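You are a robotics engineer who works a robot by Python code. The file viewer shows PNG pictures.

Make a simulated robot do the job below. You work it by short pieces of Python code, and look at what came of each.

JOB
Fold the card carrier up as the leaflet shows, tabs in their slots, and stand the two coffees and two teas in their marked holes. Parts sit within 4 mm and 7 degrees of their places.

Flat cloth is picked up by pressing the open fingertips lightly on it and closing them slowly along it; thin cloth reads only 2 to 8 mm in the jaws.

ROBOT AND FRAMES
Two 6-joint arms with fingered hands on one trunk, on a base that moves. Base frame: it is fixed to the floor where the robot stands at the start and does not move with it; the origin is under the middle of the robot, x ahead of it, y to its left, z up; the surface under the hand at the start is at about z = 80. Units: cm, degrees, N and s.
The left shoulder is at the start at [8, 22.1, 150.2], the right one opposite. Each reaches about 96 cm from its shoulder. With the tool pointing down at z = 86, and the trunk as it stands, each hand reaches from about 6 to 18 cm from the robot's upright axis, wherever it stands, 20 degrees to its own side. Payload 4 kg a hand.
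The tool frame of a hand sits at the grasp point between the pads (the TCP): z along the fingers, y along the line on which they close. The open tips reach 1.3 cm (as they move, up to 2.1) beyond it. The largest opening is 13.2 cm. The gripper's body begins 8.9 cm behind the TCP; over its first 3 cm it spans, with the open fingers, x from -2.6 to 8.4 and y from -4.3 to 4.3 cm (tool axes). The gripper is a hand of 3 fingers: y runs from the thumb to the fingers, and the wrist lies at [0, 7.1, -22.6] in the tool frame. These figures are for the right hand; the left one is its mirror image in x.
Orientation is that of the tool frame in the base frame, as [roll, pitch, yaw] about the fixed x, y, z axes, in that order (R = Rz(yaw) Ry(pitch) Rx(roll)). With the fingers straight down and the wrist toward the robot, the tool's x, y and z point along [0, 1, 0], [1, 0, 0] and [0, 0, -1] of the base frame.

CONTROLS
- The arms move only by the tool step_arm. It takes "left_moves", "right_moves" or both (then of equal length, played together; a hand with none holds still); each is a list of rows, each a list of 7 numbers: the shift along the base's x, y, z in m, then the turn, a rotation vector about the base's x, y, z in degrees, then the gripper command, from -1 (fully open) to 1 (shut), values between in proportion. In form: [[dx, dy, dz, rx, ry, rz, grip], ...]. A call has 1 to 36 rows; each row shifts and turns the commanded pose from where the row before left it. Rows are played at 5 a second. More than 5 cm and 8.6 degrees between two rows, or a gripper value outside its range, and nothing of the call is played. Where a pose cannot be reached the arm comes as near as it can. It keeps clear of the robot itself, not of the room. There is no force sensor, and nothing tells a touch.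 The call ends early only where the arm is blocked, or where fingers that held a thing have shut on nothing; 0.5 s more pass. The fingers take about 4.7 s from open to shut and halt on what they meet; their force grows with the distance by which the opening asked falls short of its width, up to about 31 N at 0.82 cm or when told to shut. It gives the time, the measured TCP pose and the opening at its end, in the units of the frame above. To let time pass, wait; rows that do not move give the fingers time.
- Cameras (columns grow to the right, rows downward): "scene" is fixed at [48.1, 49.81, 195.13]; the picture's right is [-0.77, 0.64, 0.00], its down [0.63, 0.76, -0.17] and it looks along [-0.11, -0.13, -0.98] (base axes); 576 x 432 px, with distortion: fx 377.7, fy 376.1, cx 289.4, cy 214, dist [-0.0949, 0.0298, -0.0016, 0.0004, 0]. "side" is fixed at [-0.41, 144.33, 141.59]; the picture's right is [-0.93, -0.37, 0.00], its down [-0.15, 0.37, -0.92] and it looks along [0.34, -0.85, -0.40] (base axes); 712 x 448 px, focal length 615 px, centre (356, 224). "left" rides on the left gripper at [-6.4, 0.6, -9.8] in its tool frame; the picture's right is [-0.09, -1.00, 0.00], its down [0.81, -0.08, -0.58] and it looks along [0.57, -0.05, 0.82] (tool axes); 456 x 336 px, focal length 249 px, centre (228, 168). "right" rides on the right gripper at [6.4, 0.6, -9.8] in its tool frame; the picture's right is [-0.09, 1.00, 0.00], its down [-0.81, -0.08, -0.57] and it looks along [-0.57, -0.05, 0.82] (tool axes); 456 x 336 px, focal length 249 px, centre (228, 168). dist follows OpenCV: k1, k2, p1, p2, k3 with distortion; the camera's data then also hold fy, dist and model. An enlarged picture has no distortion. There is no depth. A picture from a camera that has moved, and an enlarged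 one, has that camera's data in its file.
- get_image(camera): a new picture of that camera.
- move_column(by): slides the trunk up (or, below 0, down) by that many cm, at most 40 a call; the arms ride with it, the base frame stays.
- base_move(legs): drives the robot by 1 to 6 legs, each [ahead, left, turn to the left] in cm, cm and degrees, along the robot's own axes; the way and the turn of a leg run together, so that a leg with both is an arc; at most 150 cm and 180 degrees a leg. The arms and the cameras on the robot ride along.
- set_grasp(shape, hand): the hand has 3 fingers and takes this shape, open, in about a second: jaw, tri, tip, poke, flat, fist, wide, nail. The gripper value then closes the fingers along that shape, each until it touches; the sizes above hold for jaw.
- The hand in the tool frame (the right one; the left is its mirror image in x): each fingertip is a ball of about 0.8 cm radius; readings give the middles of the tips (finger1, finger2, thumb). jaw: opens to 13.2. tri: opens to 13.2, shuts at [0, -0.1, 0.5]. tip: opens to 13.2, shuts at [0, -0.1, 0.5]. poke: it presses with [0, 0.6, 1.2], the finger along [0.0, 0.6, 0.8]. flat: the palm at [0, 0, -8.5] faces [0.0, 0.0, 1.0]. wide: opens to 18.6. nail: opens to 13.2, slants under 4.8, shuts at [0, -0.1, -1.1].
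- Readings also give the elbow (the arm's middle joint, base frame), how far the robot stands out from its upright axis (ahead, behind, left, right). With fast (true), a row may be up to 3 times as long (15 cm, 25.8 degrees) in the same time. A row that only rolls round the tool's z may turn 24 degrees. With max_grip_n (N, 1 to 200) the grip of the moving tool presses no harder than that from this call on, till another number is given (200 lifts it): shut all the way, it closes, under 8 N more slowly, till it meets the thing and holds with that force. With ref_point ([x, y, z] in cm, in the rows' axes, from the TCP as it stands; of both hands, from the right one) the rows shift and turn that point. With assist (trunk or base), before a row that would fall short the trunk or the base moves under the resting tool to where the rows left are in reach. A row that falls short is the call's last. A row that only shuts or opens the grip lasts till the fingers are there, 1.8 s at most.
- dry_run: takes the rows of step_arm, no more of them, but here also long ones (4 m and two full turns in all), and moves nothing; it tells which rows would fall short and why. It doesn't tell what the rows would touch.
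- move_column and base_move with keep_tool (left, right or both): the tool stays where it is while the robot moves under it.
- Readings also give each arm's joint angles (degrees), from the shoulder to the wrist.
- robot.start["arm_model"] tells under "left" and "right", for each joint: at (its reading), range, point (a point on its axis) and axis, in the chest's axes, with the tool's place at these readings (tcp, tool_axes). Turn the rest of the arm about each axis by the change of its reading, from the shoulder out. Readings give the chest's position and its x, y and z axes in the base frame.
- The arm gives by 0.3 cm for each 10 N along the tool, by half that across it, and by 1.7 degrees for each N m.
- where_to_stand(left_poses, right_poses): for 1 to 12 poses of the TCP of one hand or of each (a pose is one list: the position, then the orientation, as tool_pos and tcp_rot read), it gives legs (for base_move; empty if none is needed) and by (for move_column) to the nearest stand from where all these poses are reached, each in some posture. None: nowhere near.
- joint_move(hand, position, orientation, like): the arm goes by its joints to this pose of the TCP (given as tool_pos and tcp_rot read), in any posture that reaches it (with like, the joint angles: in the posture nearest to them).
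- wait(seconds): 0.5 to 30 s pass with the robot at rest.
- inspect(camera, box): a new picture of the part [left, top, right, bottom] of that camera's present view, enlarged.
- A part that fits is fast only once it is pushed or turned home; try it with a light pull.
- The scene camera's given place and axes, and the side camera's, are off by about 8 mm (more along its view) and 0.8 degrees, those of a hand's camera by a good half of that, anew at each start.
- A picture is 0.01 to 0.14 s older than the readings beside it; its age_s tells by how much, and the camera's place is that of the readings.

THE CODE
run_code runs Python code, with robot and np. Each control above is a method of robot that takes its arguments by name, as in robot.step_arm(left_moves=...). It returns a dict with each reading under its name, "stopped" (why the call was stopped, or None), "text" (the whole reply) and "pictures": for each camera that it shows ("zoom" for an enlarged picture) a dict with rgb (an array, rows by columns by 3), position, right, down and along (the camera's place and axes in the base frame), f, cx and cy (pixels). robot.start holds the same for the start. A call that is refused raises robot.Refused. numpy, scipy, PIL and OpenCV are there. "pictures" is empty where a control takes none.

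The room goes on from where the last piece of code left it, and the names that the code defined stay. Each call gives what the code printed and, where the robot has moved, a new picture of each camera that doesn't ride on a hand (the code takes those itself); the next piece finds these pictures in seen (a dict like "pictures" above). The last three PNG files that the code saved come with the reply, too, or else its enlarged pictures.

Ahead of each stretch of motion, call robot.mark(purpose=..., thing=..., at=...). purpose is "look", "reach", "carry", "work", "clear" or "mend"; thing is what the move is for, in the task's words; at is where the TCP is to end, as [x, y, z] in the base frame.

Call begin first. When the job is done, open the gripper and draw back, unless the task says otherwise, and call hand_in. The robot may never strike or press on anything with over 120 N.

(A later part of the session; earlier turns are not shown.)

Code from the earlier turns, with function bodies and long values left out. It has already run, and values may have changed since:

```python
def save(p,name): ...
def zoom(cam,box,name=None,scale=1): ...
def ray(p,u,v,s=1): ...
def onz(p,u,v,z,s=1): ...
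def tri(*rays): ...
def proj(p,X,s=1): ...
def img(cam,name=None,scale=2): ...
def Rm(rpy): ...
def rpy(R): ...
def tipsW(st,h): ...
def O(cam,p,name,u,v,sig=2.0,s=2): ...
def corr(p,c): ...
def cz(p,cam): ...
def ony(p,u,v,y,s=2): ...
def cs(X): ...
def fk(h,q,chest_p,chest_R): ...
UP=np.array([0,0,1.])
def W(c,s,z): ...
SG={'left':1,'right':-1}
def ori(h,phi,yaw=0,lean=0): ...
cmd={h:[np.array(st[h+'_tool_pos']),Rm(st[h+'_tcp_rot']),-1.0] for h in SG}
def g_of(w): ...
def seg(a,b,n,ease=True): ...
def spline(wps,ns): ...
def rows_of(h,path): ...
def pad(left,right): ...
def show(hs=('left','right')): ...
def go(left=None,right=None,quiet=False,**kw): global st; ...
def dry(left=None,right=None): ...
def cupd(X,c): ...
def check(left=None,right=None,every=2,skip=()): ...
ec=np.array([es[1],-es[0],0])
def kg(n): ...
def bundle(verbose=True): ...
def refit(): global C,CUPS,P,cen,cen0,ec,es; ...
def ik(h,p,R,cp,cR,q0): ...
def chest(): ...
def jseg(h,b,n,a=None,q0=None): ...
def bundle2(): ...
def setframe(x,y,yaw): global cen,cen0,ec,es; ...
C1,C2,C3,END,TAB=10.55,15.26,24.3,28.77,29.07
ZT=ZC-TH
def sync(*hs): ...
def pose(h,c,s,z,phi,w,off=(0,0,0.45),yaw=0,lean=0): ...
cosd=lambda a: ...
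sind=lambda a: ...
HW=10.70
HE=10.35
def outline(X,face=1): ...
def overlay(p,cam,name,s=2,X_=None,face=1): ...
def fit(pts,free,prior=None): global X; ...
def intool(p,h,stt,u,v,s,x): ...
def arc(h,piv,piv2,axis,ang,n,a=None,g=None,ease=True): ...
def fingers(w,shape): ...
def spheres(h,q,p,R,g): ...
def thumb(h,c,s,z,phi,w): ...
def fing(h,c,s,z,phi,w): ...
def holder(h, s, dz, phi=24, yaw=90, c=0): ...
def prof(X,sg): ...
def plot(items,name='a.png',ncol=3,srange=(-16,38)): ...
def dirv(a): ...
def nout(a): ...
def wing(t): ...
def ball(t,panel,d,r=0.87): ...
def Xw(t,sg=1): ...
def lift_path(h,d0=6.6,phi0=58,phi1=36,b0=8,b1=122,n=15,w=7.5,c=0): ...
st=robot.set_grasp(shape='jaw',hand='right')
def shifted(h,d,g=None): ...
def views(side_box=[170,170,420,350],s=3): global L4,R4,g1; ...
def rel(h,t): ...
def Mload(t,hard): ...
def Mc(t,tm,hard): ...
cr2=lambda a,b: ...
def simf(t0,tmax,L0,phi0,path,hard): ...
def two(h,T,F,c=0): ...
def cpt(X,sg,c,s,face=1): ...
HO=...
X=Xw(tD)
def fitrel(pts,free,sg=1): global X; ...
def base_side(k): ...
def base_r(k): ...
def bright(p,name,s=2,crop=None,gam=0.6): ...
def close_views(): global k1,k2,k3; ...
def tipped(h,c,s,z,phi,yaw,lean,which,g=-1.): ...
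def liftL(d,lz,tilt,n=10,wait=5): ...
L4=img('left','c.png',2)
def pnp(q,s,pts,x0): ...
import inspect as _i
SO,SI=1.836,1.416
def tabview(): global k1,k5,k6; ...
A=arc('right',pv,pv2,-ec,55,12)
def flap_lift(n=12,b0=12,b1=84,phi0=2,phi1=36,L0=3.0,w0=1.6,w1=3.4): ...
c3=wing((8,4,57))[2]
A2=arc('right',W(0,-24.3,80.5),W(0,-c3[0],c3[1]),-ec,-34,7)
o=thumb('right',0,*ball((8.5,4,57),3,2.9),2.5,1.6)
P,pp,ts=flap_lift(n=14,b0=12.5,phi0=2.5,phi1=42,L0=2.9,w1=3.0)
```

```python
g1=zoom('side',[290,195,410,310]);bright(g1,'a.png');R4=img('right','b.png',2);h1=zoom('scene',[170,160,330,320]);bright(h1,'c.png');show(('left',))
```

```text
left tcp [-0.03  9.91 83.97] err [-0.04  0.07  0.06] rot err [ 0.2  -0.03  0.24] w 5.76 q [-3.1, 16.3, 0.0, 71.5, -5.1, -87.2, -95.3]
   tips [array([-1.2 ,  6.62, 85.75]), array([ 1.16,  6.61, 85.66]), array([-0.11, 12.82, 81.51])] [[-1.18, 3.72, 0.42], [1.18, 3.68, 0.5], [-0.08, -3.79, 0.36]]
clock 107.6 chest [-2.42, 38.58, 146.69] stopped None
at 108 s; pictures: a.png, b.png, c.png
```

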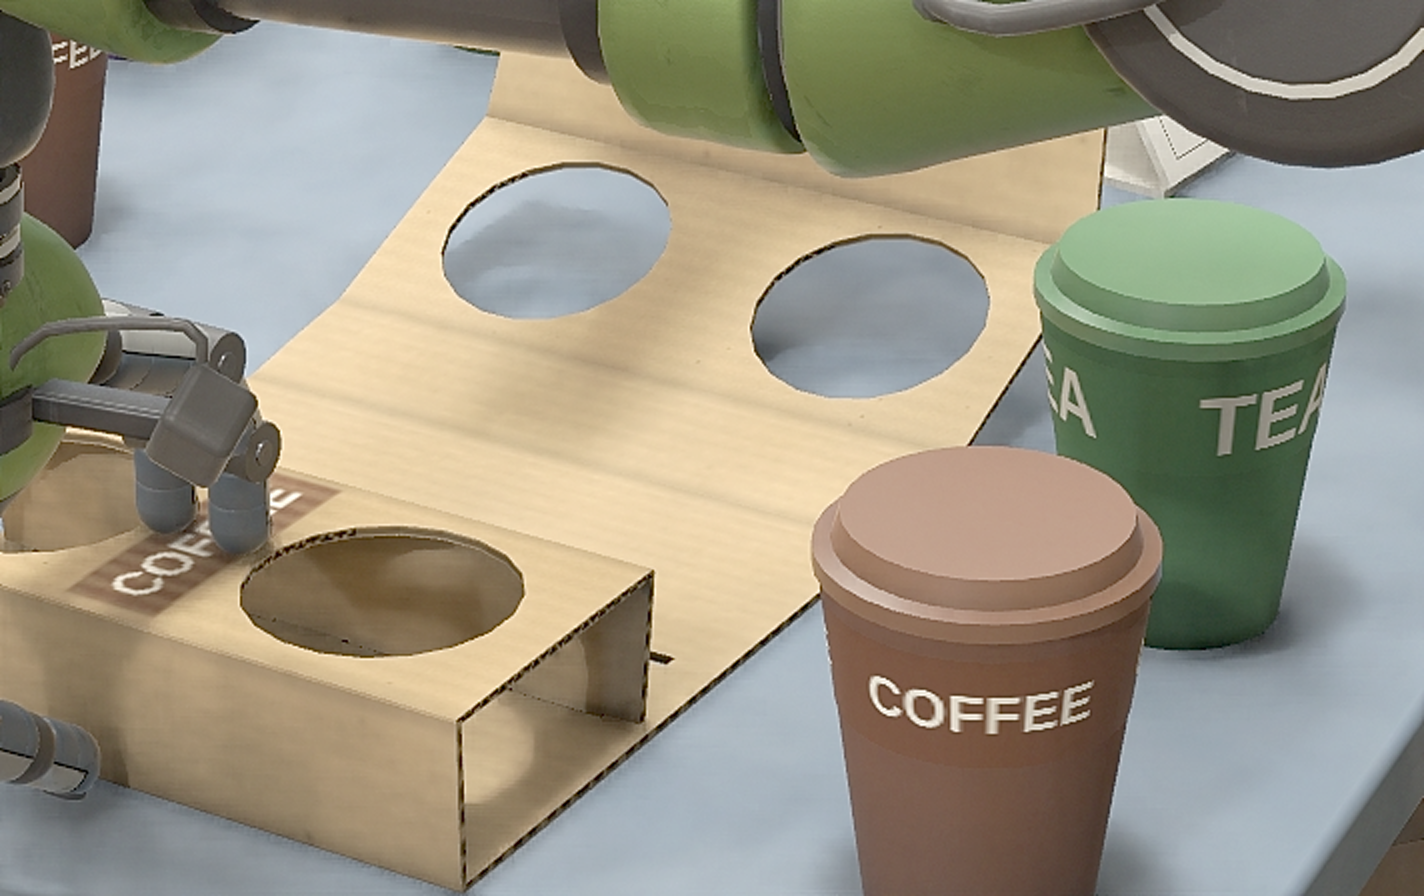

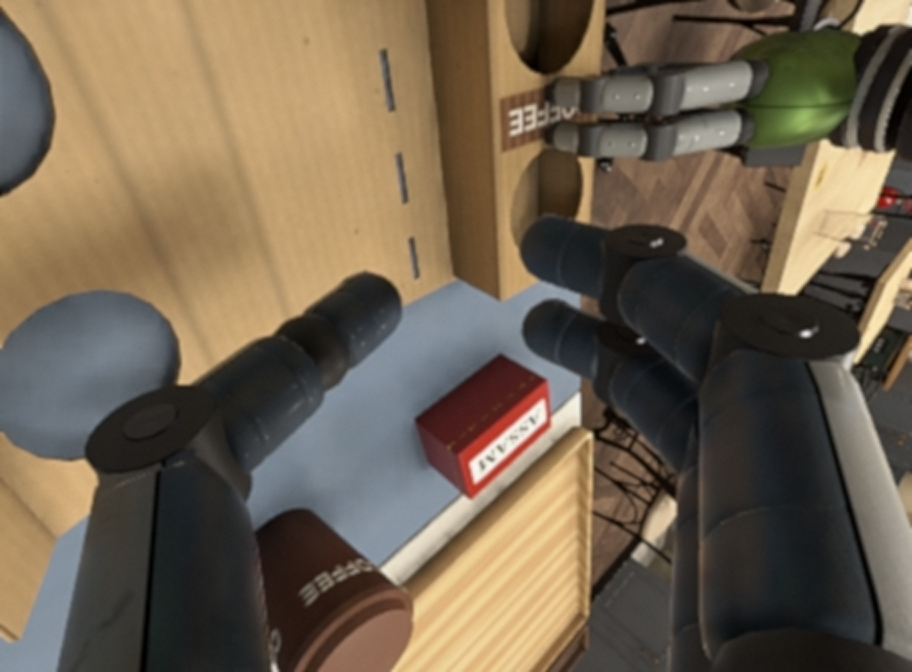

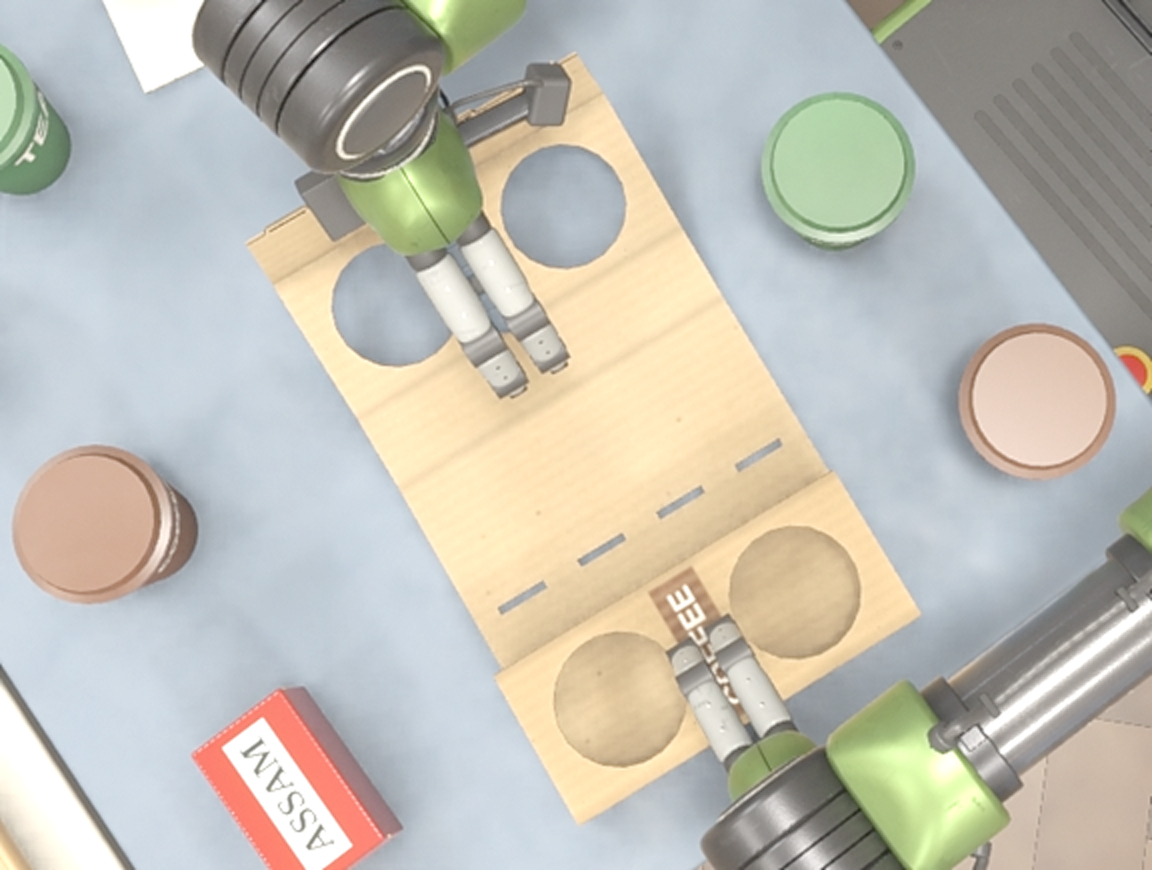

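```python
X[6:9]=[8,15,52]
pts=[(g1,'side',2,(487,115),(-1,HW,C3,1)),(g1,'side',2,(342,298),(-1,HW,C2,1)),(g1,'side',2,(465,885),(1,-HW,C1,0)),(g1,'side',2,(461,722),(1,-HW,C2,0)),(g1,'side',2,(652,575),(1,-HW,C3,0)),(g1,'side',2,(674,658),(-1,-9.29,SO,1)),
(h1,'scene',2,(247,243),(-1,HE,END,0)),(h1,'scene',2,(576,54),(-1,-HE,END,0)),(h1,'scene',2,(274,286),(-1,HW,C3,1)),(h1,'scene',2,(496,676),(1,HW,C3,-1)),(h1,'scene',2,(833,471),(1,-HW,C3,-1)),(h1,'scene',2,(580,825),(1,HW,C2,-1)),(h1,'scene',2,(922,613),(1,-HW,C2,-1)),
(R4,'right',2,(17,640),(-1,HE,END,1)),(R4,'right',2,(57,540),(-1,HW,C3,1)),(R4,'right',2,(501,301),(1,HW,C3,-1))]
fitrel(pts,[0,1,2,6,7,8],-1);print(cs(np.r_[X[:2],0]))
setframe(*X[:3]);t0=tuple(X[6:9]);print(wing(t0))
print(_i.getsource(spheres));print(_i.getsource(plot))
for phi in (30,35,40,45,50):
  for w in (4,6,8.3):
    print(phi,w,end=' ');check(None,[thumb('right',0,*ball(t0,2,6.6,1.2),phi,w)])
```

```text
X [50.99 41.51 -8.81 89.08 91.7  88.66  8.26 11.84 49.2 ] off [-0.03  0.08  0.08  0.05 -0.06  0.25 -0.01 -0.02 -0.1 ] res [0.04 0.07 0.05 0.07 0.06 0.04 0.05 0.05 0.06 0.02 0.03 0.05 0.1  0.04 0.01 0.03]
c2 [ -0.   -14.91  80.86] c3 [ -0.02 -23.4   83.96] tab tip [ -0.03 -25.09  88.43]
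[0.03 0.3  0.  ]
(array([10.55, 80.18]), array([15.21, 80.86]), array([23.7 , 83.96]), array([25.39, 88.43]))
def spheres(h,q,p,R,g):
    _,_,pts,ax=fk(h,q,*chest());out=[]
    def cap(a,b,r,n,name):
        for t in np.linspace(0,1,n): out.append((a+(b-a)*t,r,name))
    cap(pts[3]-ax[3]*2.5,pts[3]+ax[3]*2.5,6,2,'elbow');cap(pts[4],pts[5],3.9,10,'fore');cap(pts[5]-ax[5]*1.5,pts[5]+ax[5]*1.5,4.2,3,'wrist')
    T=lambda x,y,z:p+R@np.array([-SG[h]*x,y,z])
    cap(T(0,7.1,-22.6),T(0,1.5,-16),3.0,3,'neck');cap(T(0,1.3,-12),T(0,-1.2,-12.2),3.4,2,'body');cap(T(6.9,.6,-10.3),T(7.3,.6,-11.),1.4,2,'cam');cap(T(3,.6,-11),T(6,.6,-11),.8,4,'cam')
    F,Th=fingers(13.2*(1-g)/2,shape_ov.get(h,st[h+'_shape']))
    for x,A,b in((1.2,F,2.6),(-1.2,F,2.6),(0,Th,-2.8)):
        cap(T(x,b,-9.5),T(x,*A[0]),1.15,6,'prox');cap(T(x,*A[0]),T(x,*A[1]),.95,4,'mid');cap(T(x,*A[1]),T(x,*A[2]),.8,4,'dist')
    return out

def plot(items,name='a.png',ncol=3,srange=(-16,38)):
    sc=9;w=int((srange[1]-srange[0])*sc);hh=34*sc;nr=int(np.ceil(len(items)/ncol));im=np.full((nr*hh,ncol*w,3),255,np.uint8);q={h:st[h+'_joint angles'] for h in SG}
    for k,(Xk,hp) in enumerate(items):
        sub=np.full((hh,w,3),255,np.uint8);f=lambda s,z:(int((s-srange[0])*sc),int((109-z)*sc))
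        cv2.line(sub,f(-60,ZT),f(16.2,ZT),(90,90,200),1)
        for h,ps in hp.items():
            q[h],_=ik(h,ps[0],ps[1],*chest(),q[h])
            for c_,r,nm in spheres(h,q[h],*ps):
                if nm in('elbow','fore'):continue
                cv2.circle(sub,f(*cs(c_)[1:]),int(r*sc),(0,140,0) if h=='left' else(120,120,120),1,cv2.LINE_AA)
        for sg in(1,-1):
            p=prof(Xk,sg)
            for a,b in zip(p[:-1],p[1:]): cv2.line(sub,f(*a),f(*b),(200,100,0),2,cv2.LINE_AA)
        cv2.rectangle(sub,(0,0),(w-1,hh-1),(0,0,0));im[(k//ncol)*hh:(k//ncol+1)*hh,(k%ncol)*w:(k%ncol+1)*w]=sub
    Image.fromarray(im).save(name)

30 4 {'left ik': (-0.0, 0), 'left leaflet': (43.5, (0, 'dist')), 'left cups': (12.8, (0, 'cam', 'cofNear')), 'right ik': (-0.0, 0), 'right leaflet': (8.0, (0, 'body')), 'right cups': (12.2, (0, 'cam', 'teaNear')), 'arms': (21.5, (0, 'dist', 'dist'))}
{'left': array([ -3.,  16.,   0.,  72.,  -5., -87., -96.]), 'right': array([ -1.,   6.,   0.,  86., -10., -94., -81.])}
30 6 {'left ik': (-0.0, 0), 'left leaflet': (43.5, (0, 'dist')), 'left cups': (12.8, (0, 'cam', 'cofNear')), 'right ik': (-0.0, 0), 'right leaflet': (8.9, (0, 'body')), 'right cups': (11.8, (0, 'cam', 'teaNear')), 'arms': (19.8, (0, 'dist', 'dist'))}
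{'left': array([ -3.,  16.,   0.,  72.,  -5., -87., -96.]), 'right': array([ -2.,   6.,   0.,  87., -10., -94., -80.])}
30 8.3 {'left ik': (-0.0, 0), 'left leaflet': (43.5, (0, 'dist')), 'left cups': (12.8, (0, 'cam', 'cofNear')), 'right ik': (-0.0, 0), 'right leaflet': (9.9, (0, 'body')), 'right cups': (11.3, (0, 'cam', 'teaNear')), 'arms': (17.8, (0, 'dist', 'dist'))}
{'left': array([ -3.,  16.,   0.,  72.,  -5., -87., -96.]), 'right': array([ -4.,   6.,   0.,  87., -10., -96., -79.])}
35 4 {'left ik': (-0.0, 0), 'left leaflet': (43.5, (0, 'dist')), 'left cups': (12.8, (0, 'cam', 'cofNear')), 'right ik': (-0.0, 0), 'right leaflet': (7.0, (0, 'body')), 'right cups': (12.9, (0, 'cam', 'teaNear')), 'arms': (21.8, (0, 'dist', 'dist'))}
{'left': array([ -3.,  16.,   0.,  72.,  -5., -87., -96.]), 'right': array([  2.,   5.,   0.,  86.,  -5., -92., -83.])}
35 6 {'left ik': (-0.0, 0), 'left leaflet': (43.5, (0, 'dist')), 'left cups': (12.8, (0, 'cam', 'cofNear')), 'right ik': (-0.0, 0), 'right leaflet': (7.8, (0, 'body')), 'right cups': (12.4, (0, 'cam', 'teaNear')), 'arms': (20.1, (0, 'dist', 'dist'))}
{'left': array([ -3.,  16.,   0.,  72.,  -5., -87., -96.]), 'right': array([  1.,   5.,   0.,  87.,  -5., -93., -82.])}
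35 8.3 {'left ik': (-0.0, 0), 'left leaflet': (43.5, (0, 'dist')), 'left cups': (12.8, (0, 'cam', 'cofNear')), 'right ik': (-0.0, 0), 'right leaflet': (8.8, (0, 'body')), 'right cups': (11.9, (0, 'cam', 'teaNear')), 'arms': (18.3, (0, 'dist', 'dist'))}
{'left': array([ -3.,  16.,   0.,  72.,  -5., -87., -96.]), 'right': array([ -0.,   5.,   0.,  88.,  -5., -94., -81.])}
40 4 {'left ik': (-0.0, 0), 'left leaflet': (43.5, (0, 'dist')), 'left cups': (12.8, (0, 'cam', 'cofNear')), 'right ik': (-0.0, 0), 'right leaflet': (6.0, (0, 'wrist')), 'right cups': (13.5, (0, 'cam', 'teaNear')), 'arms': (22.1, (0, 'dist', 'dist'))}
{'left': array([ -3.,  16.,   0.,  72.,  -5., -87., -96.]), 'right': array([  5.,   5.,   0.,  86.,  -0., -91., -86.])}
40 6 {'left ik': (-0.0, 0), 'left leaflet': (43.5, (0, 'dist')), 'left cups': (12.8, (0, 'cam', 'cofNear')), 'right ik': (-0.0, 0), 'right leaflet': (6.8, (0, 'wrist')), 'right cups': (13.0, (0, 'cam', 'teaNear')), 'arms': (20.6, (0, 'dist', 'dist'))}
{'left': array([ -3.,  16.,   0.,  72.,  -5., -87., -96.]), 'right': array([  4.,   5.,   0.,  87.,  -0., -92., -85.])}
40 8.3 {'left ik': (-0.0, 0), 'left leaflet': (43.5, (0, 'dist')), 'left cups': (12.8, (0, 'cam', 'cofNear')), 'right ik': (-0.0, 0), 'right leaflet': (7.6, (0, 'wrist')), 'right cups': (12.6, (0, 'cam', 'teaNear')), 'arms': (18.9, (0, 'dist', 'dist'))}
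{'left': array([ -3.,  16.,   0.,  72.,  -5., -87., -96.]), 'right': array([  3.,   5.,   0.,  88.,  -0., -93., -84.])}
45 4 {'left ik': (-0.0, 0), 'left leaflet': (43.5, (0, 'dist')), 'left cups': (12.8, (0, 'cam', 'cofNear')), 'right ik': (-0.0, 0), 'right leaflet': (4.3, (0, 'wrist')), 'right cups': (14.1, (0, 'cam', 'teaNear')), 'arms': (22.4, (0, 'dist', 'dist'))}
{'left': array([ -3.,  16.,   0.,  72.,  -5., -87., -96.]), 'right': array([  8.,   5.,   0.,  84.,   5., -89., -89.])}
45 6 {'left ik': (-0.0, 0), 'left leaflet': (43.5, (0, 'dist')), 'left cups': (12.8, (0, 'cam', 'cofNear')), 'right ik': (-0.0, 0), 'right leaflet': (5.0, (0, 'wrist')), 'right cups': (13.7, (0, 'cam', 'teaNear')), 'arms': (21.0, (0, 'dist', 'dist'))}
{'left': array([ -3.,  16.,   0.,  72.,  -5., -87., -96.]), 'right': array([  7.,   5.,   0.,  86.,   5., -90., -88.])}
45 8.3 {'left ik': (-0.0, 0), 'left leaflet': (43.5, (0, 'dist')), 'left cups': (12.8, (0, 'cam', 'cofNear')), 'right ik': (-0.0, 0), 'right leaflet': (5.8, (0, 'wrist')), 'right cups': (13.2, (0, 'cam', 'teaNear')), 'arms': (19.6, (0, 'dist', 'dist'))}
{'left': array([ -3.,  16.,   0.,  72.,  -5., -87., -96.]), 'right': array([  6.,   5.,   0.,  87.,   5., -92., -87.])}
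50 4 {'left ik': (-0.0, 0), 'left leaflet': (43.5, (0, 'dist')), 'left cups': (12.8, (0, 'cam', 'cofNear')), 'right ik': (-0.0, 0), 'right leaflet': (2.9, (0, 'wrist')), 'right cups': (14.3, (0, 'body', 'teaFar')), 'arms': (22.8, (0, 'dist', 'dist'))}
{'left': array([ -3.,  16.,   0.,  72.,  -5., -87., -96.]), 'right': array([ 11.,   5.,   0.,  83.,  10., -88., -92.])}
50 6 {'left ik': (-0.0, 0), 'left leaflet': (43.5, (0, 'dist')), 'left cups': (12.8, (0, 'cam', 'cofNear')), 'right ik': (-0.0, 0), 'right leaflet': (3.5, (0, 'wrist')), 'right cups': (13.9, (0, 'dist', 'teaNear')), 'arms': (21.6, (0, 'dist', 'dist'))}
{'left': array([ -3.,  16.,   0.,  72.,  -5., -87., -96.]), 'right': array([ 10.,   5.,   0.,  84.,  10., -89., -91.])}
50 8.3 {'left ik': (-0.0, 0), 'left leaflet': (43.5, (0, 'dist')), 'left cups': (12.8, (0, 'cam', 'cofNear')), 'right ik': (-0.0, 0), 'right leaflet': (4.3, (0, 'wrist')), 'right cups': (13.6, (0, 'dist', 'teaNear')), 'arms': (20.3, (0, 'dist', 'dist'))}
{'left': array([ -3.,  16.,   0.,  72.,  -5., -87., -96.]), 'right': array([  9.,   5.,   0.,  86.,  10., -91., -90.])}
at 108 s; pictures: none, as the robot has not moved
```

```python
def wclear(h,ps,t,sg=None):
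    sg=sg or SG[h];w=wing(t);best=(9,)
    for c_,r,nm in spheres(h,st[h+'_joint angles'],*ps):
        if nm in('elbow','fore','wrist'):continue
        v=cs(c_)[1:]*[sg,1]
        for k in range(3):
            a,b=w[k],w[k+1];u=np.clip((v-a)@(b-a)/((b-a)@(b-a)),0,1);d=np.linalg.norm(v-a-u*(b-a))-r-0.11
            if d<best[0]:best=(round(d,2),nm,k+1,round(u,2))
    return best
def tclear(h,ps): return round(min(c_[2]-r for c_,r,nm in spheres(h,st[h+'_joint angles'],*ps) if nm not in('elbow','fore','wrist'))-ZT,2)
U=thumb('right',0,*ball(t0,2,6.7,1.15),46,8.0)
wps=[cmd['right'],thumb('right',0,25.3,92.0,27,5.5),thumb('right',0,27.3,87.5,21,6.8),thumb('right',0,25.9,83.4,29,7.5),U]
Rp=spline(wps,[6,3,3,5])
for p in Rp: print(cs(p[0]+p[1]@np.array([0,-.87-(1-p[2])*3.3,.42])),wclear('right',p,t0),tclear('right',p))
check(None,Rp,1)
def lift2(h,t0,d0=6.7,phi0=46,phi1=44,b1=95,n=14,w0=8.0,w1=8.3):
    out=[];ts=[];b0=t0[0]+t0[1]
    for i in range(1,n+1):
        t=i/n;u=0.35*t+0.65*(3*t*t-2*t**3);b=b0+(b1-b0)*u;phi=phi0+(phi1-phi0)*u
        t2=np.interp(b,[b0,40,95],[t0[1],17,22]);d=d0-0.8*np.radians((b-b0)+(phi-phi0))
        th=(b-t2,t2,t0[2]);out.append(thumb(h,0,*ball(th,2,d),phi,w0+(w1-w0)*t));ts.append(th)
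    print('d end',d);return out,ts
P,ts=lift2('right',t0,b1=90)
for p,t in zip(P,ts): print(np.round(t),wclear('right',p,t))
check(None,P,2)
plot([(Xw(t0,-1),{'right':Rp[i],'left':cmd['left']}) for i in (8,12,16)]+[(Xw(ts[i],-1),{'right':P[i],'left':cmd['left']}) for i in (4,9,13)],srange=(-38,16))
```

```text
[  0.   -14.06  94.73] (9,) 13.85
[  0.   -16.1   94.39] (np.float64(8.47), 'prox', 3, np.float64(1.0)) 13.52
[  0.   -18.73  93.93] (np.float64(7.19), 'mid', 3, np.float64(1.0)) 13.05
[  0.   -21.46  93.35] (np.float64(5.39), 'dist', 3, np.float64(1.0)) 12.48
[  0.   -23.82  92.7 ] (np.float64(3.64), 'dist', 3, np.float64(1.0)) 11.82
[  0.  -25.3  92. ] (np.float64(2.65), 'dist', 3, np.float64(1.0)) 11.12
[  0.   -26.15  90.78] (np.float64(1.54), 'dist', 3, np.float64(1.0)) 9.9
[  0.   -26.86  89.06] (np.float64(0.66), 'dist', 3, np.float64(1.0)) 8.17
[  0.  -27.3  87.5] (np.float64(1.19), 'dist', 3, np.float64(0.95)) 6.61
[  0.   -27.07  85.82] (np.float64(1.57), 'dist', 3, np.float64(0.61)) 4.94
[ -0.   -26.51  84.25] (np.float64(1.6), 'dist', 3, np.float64(0.26)) 3.37
[ -0.  -25.9  83.4] (np.float64(1.32), 'dist', 3, np.float64(0.05)) 2.51
[ -0.  -25.1  83.1] (np.float64(0.72), 'dist', 3, np.float64(0.0)) 2.22
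[ -0.   -24.12  82.82] (np.float64(0.24), 'dist', 3, np.float64(0.0)) 1.93
[  0.   -23.13  82.55] (np.float64(-0.16), 'dist', 3, np.float64(0.0)) 1.67
[  0.   -22.33  82.31] (np.float64(-0.5), 'mid', 3, np.float64(0.0)) 1.43
[ -0.   -21.9   82.08] (np.float64(-0.34), 'mid', 2, np.float64(0.96)) 1.2
{'left ik': (-0.0, 16), 'left leaflet': (43.5, (0, 'dist')), 'left cups': (12.8, (0, 'cam', 'cofNear')), 'right ik': (-0.0, 16), 'right leaflet': (5.4, (16, 'wrist')), 'right cups': (13.4, (15, 'cam', 'teaNear')), 'arms': (17.7, (0, 'prox', 'dist'))}
{'left': array([ -3.,  16.,   0.,  72.,  -5., -87., -96.]), 'right': array([  6.,   5.,   0.,  87.,   6., -91., -88.])}
d end 5.751955074075969
[10. 12. 49.] (np.float64(-0.54), 'mid', 2, np.float64(0.96))
[13. 13. 49.] (np.float64(-0.42), 'mid', 2, np.float64(0.96))
[16. 15. 49.] (np.float64(-0.27), 'mid', 2, np.float64(0.95))
[20. 16. 49.] (np.float64(-0.08), 'mid', 2, np.float64(0.94))
[25. 17. 49.] (np.float64(-0.05), 'dist', 2, np.float64(0.7))
[31. 18. 49.] (np.float64(-0.06), 'dist', 2, np.float64(0.7))
[37. 18. 49.] (np.float64(-0.06), 'dist', 2, np.float64(0.69))
[43. 19. 49.] (np.float64(-0.06), 'dist', 2, np.float64(0.68))
[48. 20. 49.] (np.float64(-0.06), 'dist', 2, np.float64(0.67))
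[54. 20. 49.] (np.float64(-0.07), 'dist', 2, np.float64(0.66))
[59. 21. 49.] (np.float64(-0.07), 'dist', 2, np.float64(0.65))
[63. 21. 49.] (np.float64(-0.07), 'dist', 2, np.float64(0.64))
[66. 21. 49.] (np.float64(-0.07), 'dist', 2, np.float64(0.64))
[68. 22. 49.] (np.float64(-0.07), 'dist', 2, np.float64(0.63))
{'left ik': (-0.0, 13), 'left leaflet': (43.5, (0, 'dist')), 'left cups': (12.8, (0, 'cam', 'cofNear')), 'right ik': (-0.0, 13), 'right leaflet': (5.8, (0, 'wrist')), 'right cups': (13.2, (12, 'cam', 'teaNear')), 'arms': (13.6, (13, 'prox', 'dist'))}
{'left': array([ -3.,  16.,   0.,  72.,  -5., -87., -96.]), 'right': array([  -7.,    8.,    0.,   98.,    4., -104.,  -74.])}
at 108 s; pictures: a.png
```

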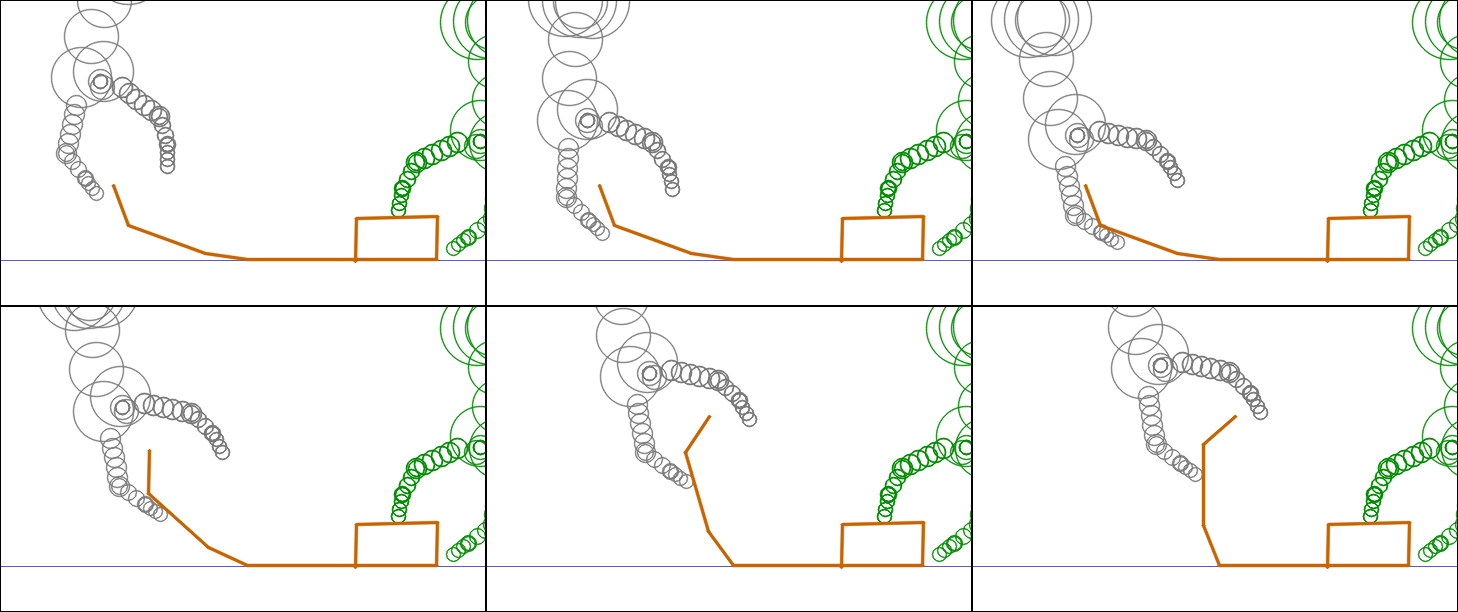

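```python
U=thumb('right',0,*ball(t0,2,6.7,1.4),51,8.0)
wps=[cmd['right'],thumb('right',0,25.6,92.3,27,5.5),thumb('right',0,27.6,87.5,22,6.8),thumb('right',0,26.0,82.7,33,7.5),U]
Rp=spline(wps,[6,3,3,5])
print([wclear('right',p,t0)[0] for p in Rp],min(tclear('right',p) for p in Rp))
P,ts=lift2('right',t0,phi0=51,b1=90)
check(None,Rp+P,1)
lh=shifted('left',-0.15*UP)
robot.mark(purpose='mend',thing='right wing, thumb under its deck',at=[float(v) for v in U[0]])
go([lh],Rp,quiet=True)
robot.mark(purpose='work',thing='right wing, rolled up',at=[float(v) for v in P[-1][0]])
go(None,P)
X[6:9]=[72,17,49]
views([200,130,440,330],2);h1=zoom('scene',[170,160,330,320]);overlay(h1,'scene','a.png')
```

```text
[9, np.float64(8.49), np.float64(7.2), np.float64(5.4), np.float64(3.78), np.float64(2.96), np.float64(1.91), np.float64(1.01), np.float64(1.47), np.float64(1.89), np.float64(1.96), np.float64(1.69), np.float64(1.17), np.float64(0.7), np.float64(0.31), np.float64(-0.04), np.float64(0.08)] 0.97
d end 5.8217682441557415
{'left ik': (-0.0, 30), 'left leaflet': (43.5, (0, 'dist')), 'left cups': (12.8, (0, 'cam', 'cofNear')), 'right ik': (-0.0, 30), 'right leaflet': (3.7, (16, 'wrist')), 'right cups': (13.3, (30, 'cam', 'teaNear')), 'arms': (13.6, (30, 'prox', 'dist'))}
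{'left': array([ -3.,  16.,   0.,  72.,  -5., -87., -96.]), 'right': array([  -7.,    8.,    0.,   98.,    4., -104.,  -74.])}
right tcp [-0.   -9.65 94.41] err [0.03 0.18 0.24] rot err [-0.36 -0.35 -0.09] w 8.07 q [-7.0, 7.8, 0.0, 97.8, 3.6, -104.1, -73.3]
   tips [array([-1.29, -5.75, 97.39]), array([ 1.14, -5.8 , 97.42]), array([  0.03, -12.94,  90.84])] [[1.27, 4.88, 0.53], [-1.16, 4.86, 0.49], [-0.01, -4.85, 0.31]]
clock 114.8 chest [-2.53, 38.53, 146.77] stopped None
at 115 s; pictures: scene, side, b.png, c.png, a.png
```

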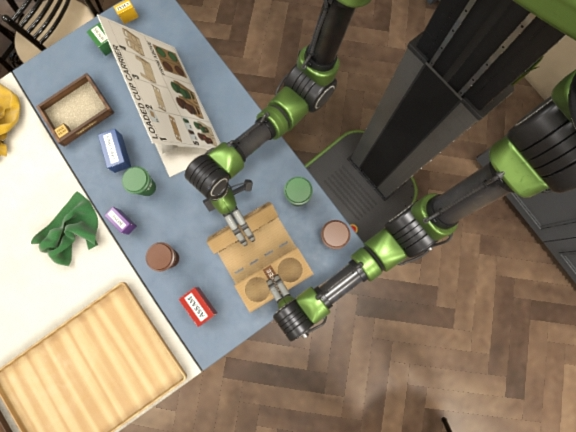

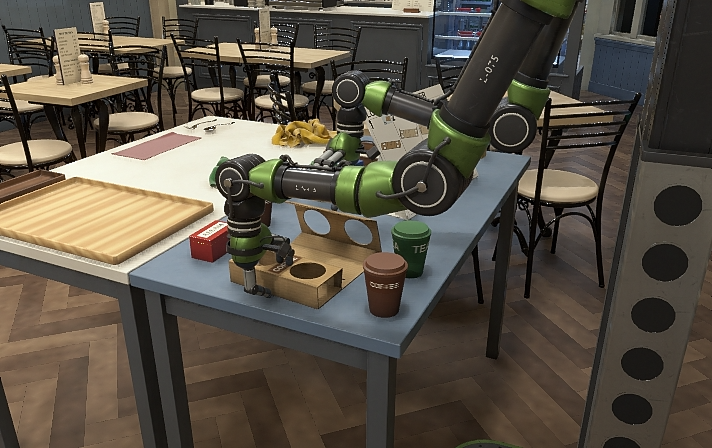

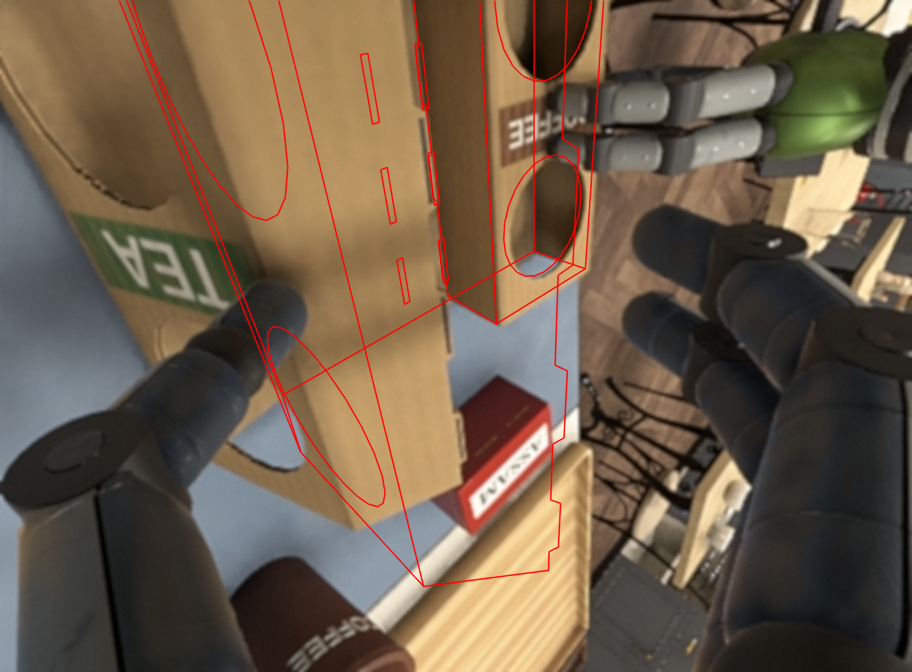

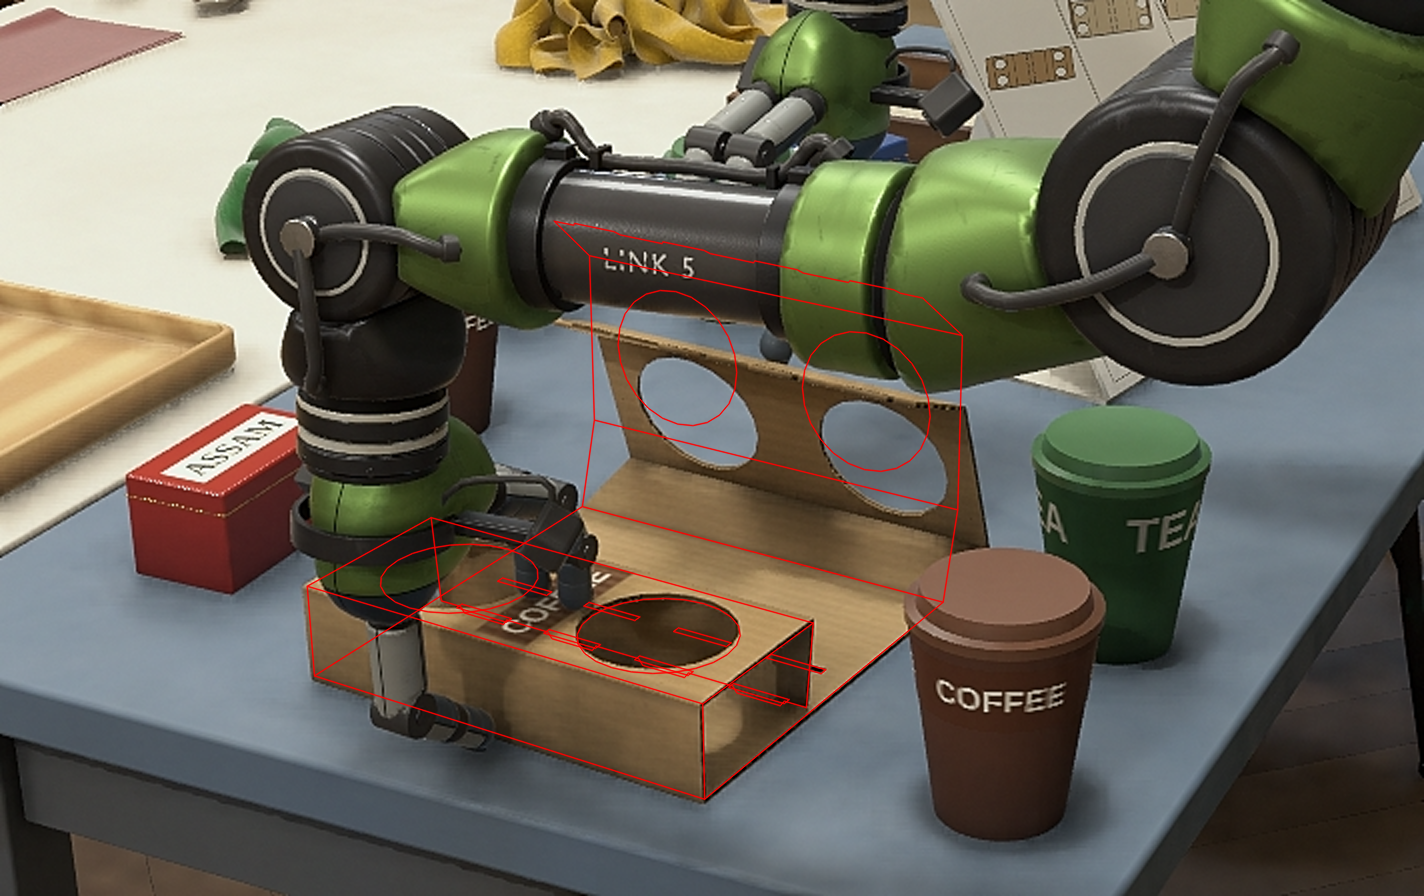

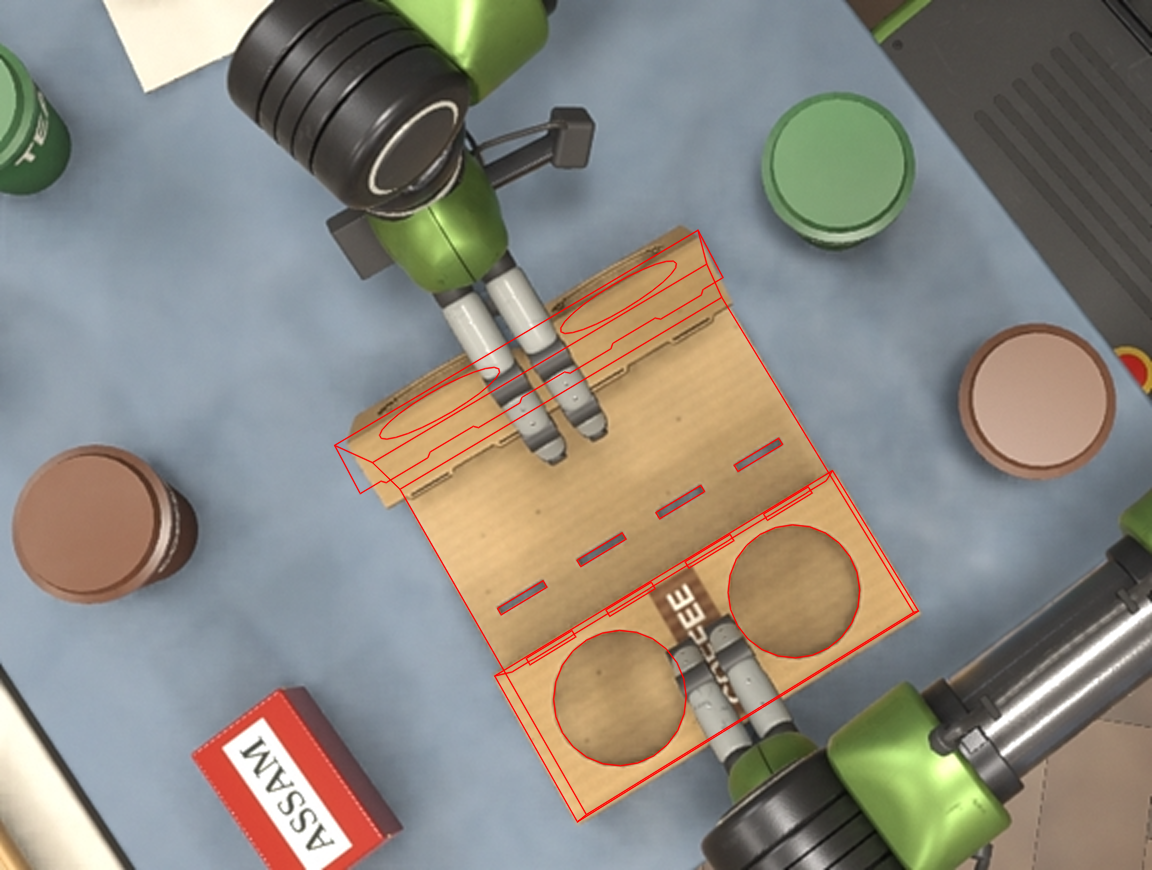

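```python
X[6:9]=[15,95,50]
pts=[(R4,'right',2,(354,528),(-1,HW,C3,-1)),(R4,'right',2,(462,486),(-1,HE,END,-1)),(R4,'right',2,(498,326),(1,HW,C3,-1)),
(g1,'side',2,(630,459),(-1,HW,C2,1)),(g1,'side',2,(582,509),(-1,HW,C1,1)),(g1,'side',2,(966,407),(-1,-HW,C3,0)),(g1,'side',2,(706,797),(1,-HW,C1,0)),
(h1,'scene',2,(386,508),(-1,HE,END,-1)),(h1,'scene',2,(733,301),(-1,-HE,END,-1)),(h1,'scene',2,(358,415),(-1,HW,C2,-1)),(h1,'scene',2,(678,226),(-1,-HW,C2,-1)),(h1,'scene',2,(496,676),(1,HW,C3,-1)),(h1,'scene',2,(833,471),(1,-HW,C3,-1))]
fitrel(pts,[6,7,8],-1);t0=tuple(X[6:9]);rel('right',t0);print(wclear('right',cmd['right'],t0))
overlay(R4,'right','b.png');overlay(L4,'left','a.png');plot([(X,{'right':cmd['right'],'left':cmd['left']})],'c.png',1,(-38,16))
```

```text
X [50.99 41.51 -8.81 89.08 91.7  88.66 13.35 94.8  48.27] off [-0.08  0.03 -0.02  0.    0.08  0.05  0.06 -0.01 -0.04] res [0.03 0.06 0.04 0.16 0.13 0.13 0.18 0.04 0.07 0.16 0.17 0.09 0.1 ]
c2 [ -0.   -15.13  81.27] c3 [  0.   -12.32  89.86] tab tip [ 0.   -7.95 91.77]
f1 [ 5.75 97.39] [(-0.69, -17.85), (18.24, -3.89), (9.03, 4.28)]
f2 [ 5.8  97.42] [(-0.64, -17.87), (18.26, -3.84), (9.0, 4.32)]
th [12.94 90.84] [(4.79, -9.82), (9.77, 0.9), (-0.18, 1.15)]
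wing  [[10.55, 80.18], [15.13, 81.27], [12.32, 89.86], [7.95, 91.77]]
(np.float64(0.04), 'dist', 2, np.float64(1.0))
at 115 s; pictures: b.png, a.png, c.png
```

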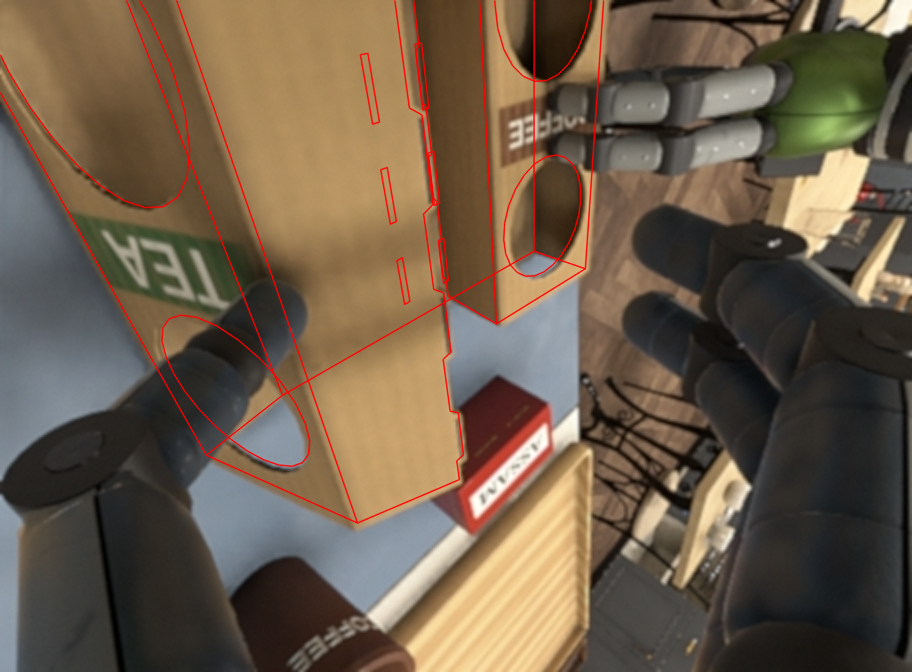

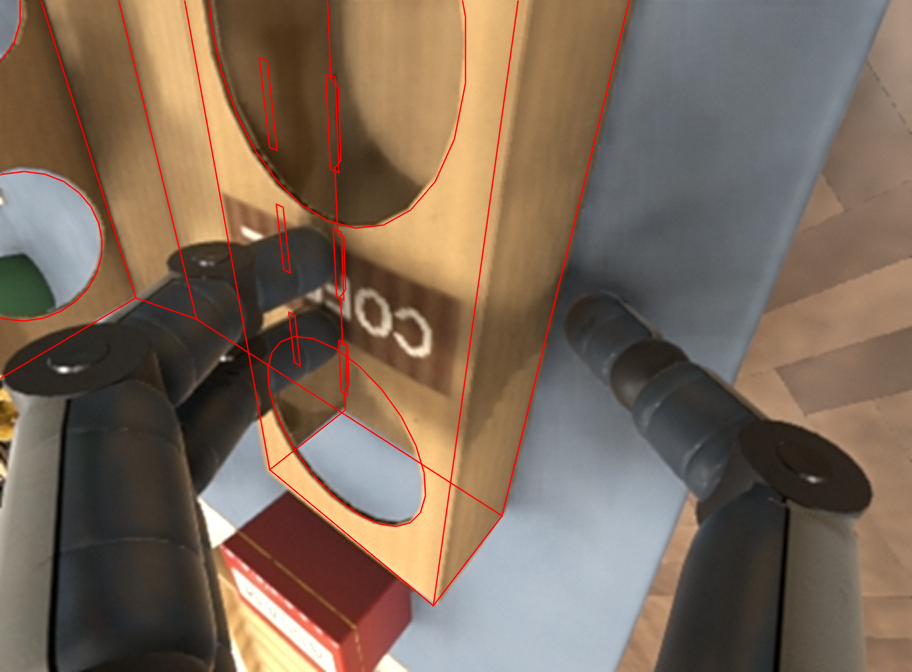

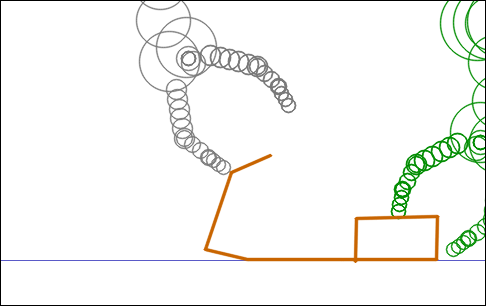

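```python
print(HO)
tr_=(12,46,48.5)
U=thumb('right',0,*ball(tr_,2,0.9,1.3),58,12.8)
wps=[cmd['right'],thumb('right',0,*ball((12.5,66,48),2,8.0),48,9.8),thumb('right',0,*ball(tr_,2,4.8,1.3),54,11.8),U]
Rp=spline(wps,[5,5,5])
for p in Rp: print(cs(p[0]+p[1]@np.array([0,-.87-(1-p[2])*3.3,.42])),wclear('right',p,tr_),tclear('right',p))
check(None,Rp,1);dry(None,Rp)
plot([(Xw(tr_,-1),{'right':Rp[i],'left':cmd['left']}) for i in (9,12,14)],srange=(-38,16))
```

```text
0
[  0.   -13.58  90.19] (np.float64(-0.56), 'prox', 3, np.float64(1.0)) 9.31
[  0.   -14.57  89.93] (np.float64(-1.1), 'prox', 3, np.float64(0.96)) 9.05
[ -0.   -15.78  89.62] (np.float64(-0.91), 'mid', 3, np.float64(0.74)) 8.73
[  0.   -16.89  89.26] (np.float64(-1.0), 'mid', 3, np.float64(0.51)) 8.37
[ -0.   -17.6   88.87] (np.float64(-0.64), 'mid', 3, np.float64(0.29)) 7.98
[ -0.   -17.97  88.25] (np.float64(-0.81), 'mid', 3, np.float64(0.14)) 7.36
[  0.  -18.3  87.4] (np.float64(-1.03), 'mid', 2, np.float64(0.97)) 6.51
[ -0.   -18.57  86.43] (np.float64(-0.81), 'dist', 2, np.float64(0.69)) 5.53
[  0.   -18.74  85.44] (np.float64(-0.13), 'dist', 2, np.float64(0.61)) 4.54
[  0.   -18.8   84.54] (np.float64(0.4), 'dist', 2, np.float64(0.53)) 3.64
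[  0.   -18.58  83.77] (np.float64(0.62), 'dist', 2, np.float64(0.44)) 2.86
[  0.   -18.08  82.93] (np.float64(0.64), 'dist', 2, np.float64(0.33)) 2.03
[ -0.   -17.48  82.15] (np.float64(0.54), 'dist', 2, np.float64(0.23)) 1.25
[  0.   -16.97  81.55] (np.float64(0.43), 'dist', 2, np.float64(0.14)) 0.64
[  0.   -16.74  81.23] (np.float64(0.25), 'prox', 3, np.float64(1.0)) 0.33
{'left ik': (-0.0, 14), 'left leaflet': (43.5, (0, 'dist')), 'left cups': (12.8, (0, 'cam', 'cofNear')), 'right ik': (-0.0, 14), 'right leaflet': (6.0, (14, 'wrist')), 'right cups': (10.7, (14, 'cam', 'teaNear')), 'arms': (14.0, (0, 'prox', 'dist'))}
{'left': array([ -3.,  16.,   0.,  71.,  -5., -87., -96.]), 'right': array([  4.,   5.,   0.,  84.,  18., -88., -86.])}
right 15 max step 1.1744673698224248 1.2000000000000017
every row is in reach
right fingertips at the last pose, as now bent (base frame): [[48.2, 31.6, 91.6], [50.6, 31.2, 91.6], [48.6, 26.2, 83.4]]
at 115 s; pictures: scene, side, a.png
```

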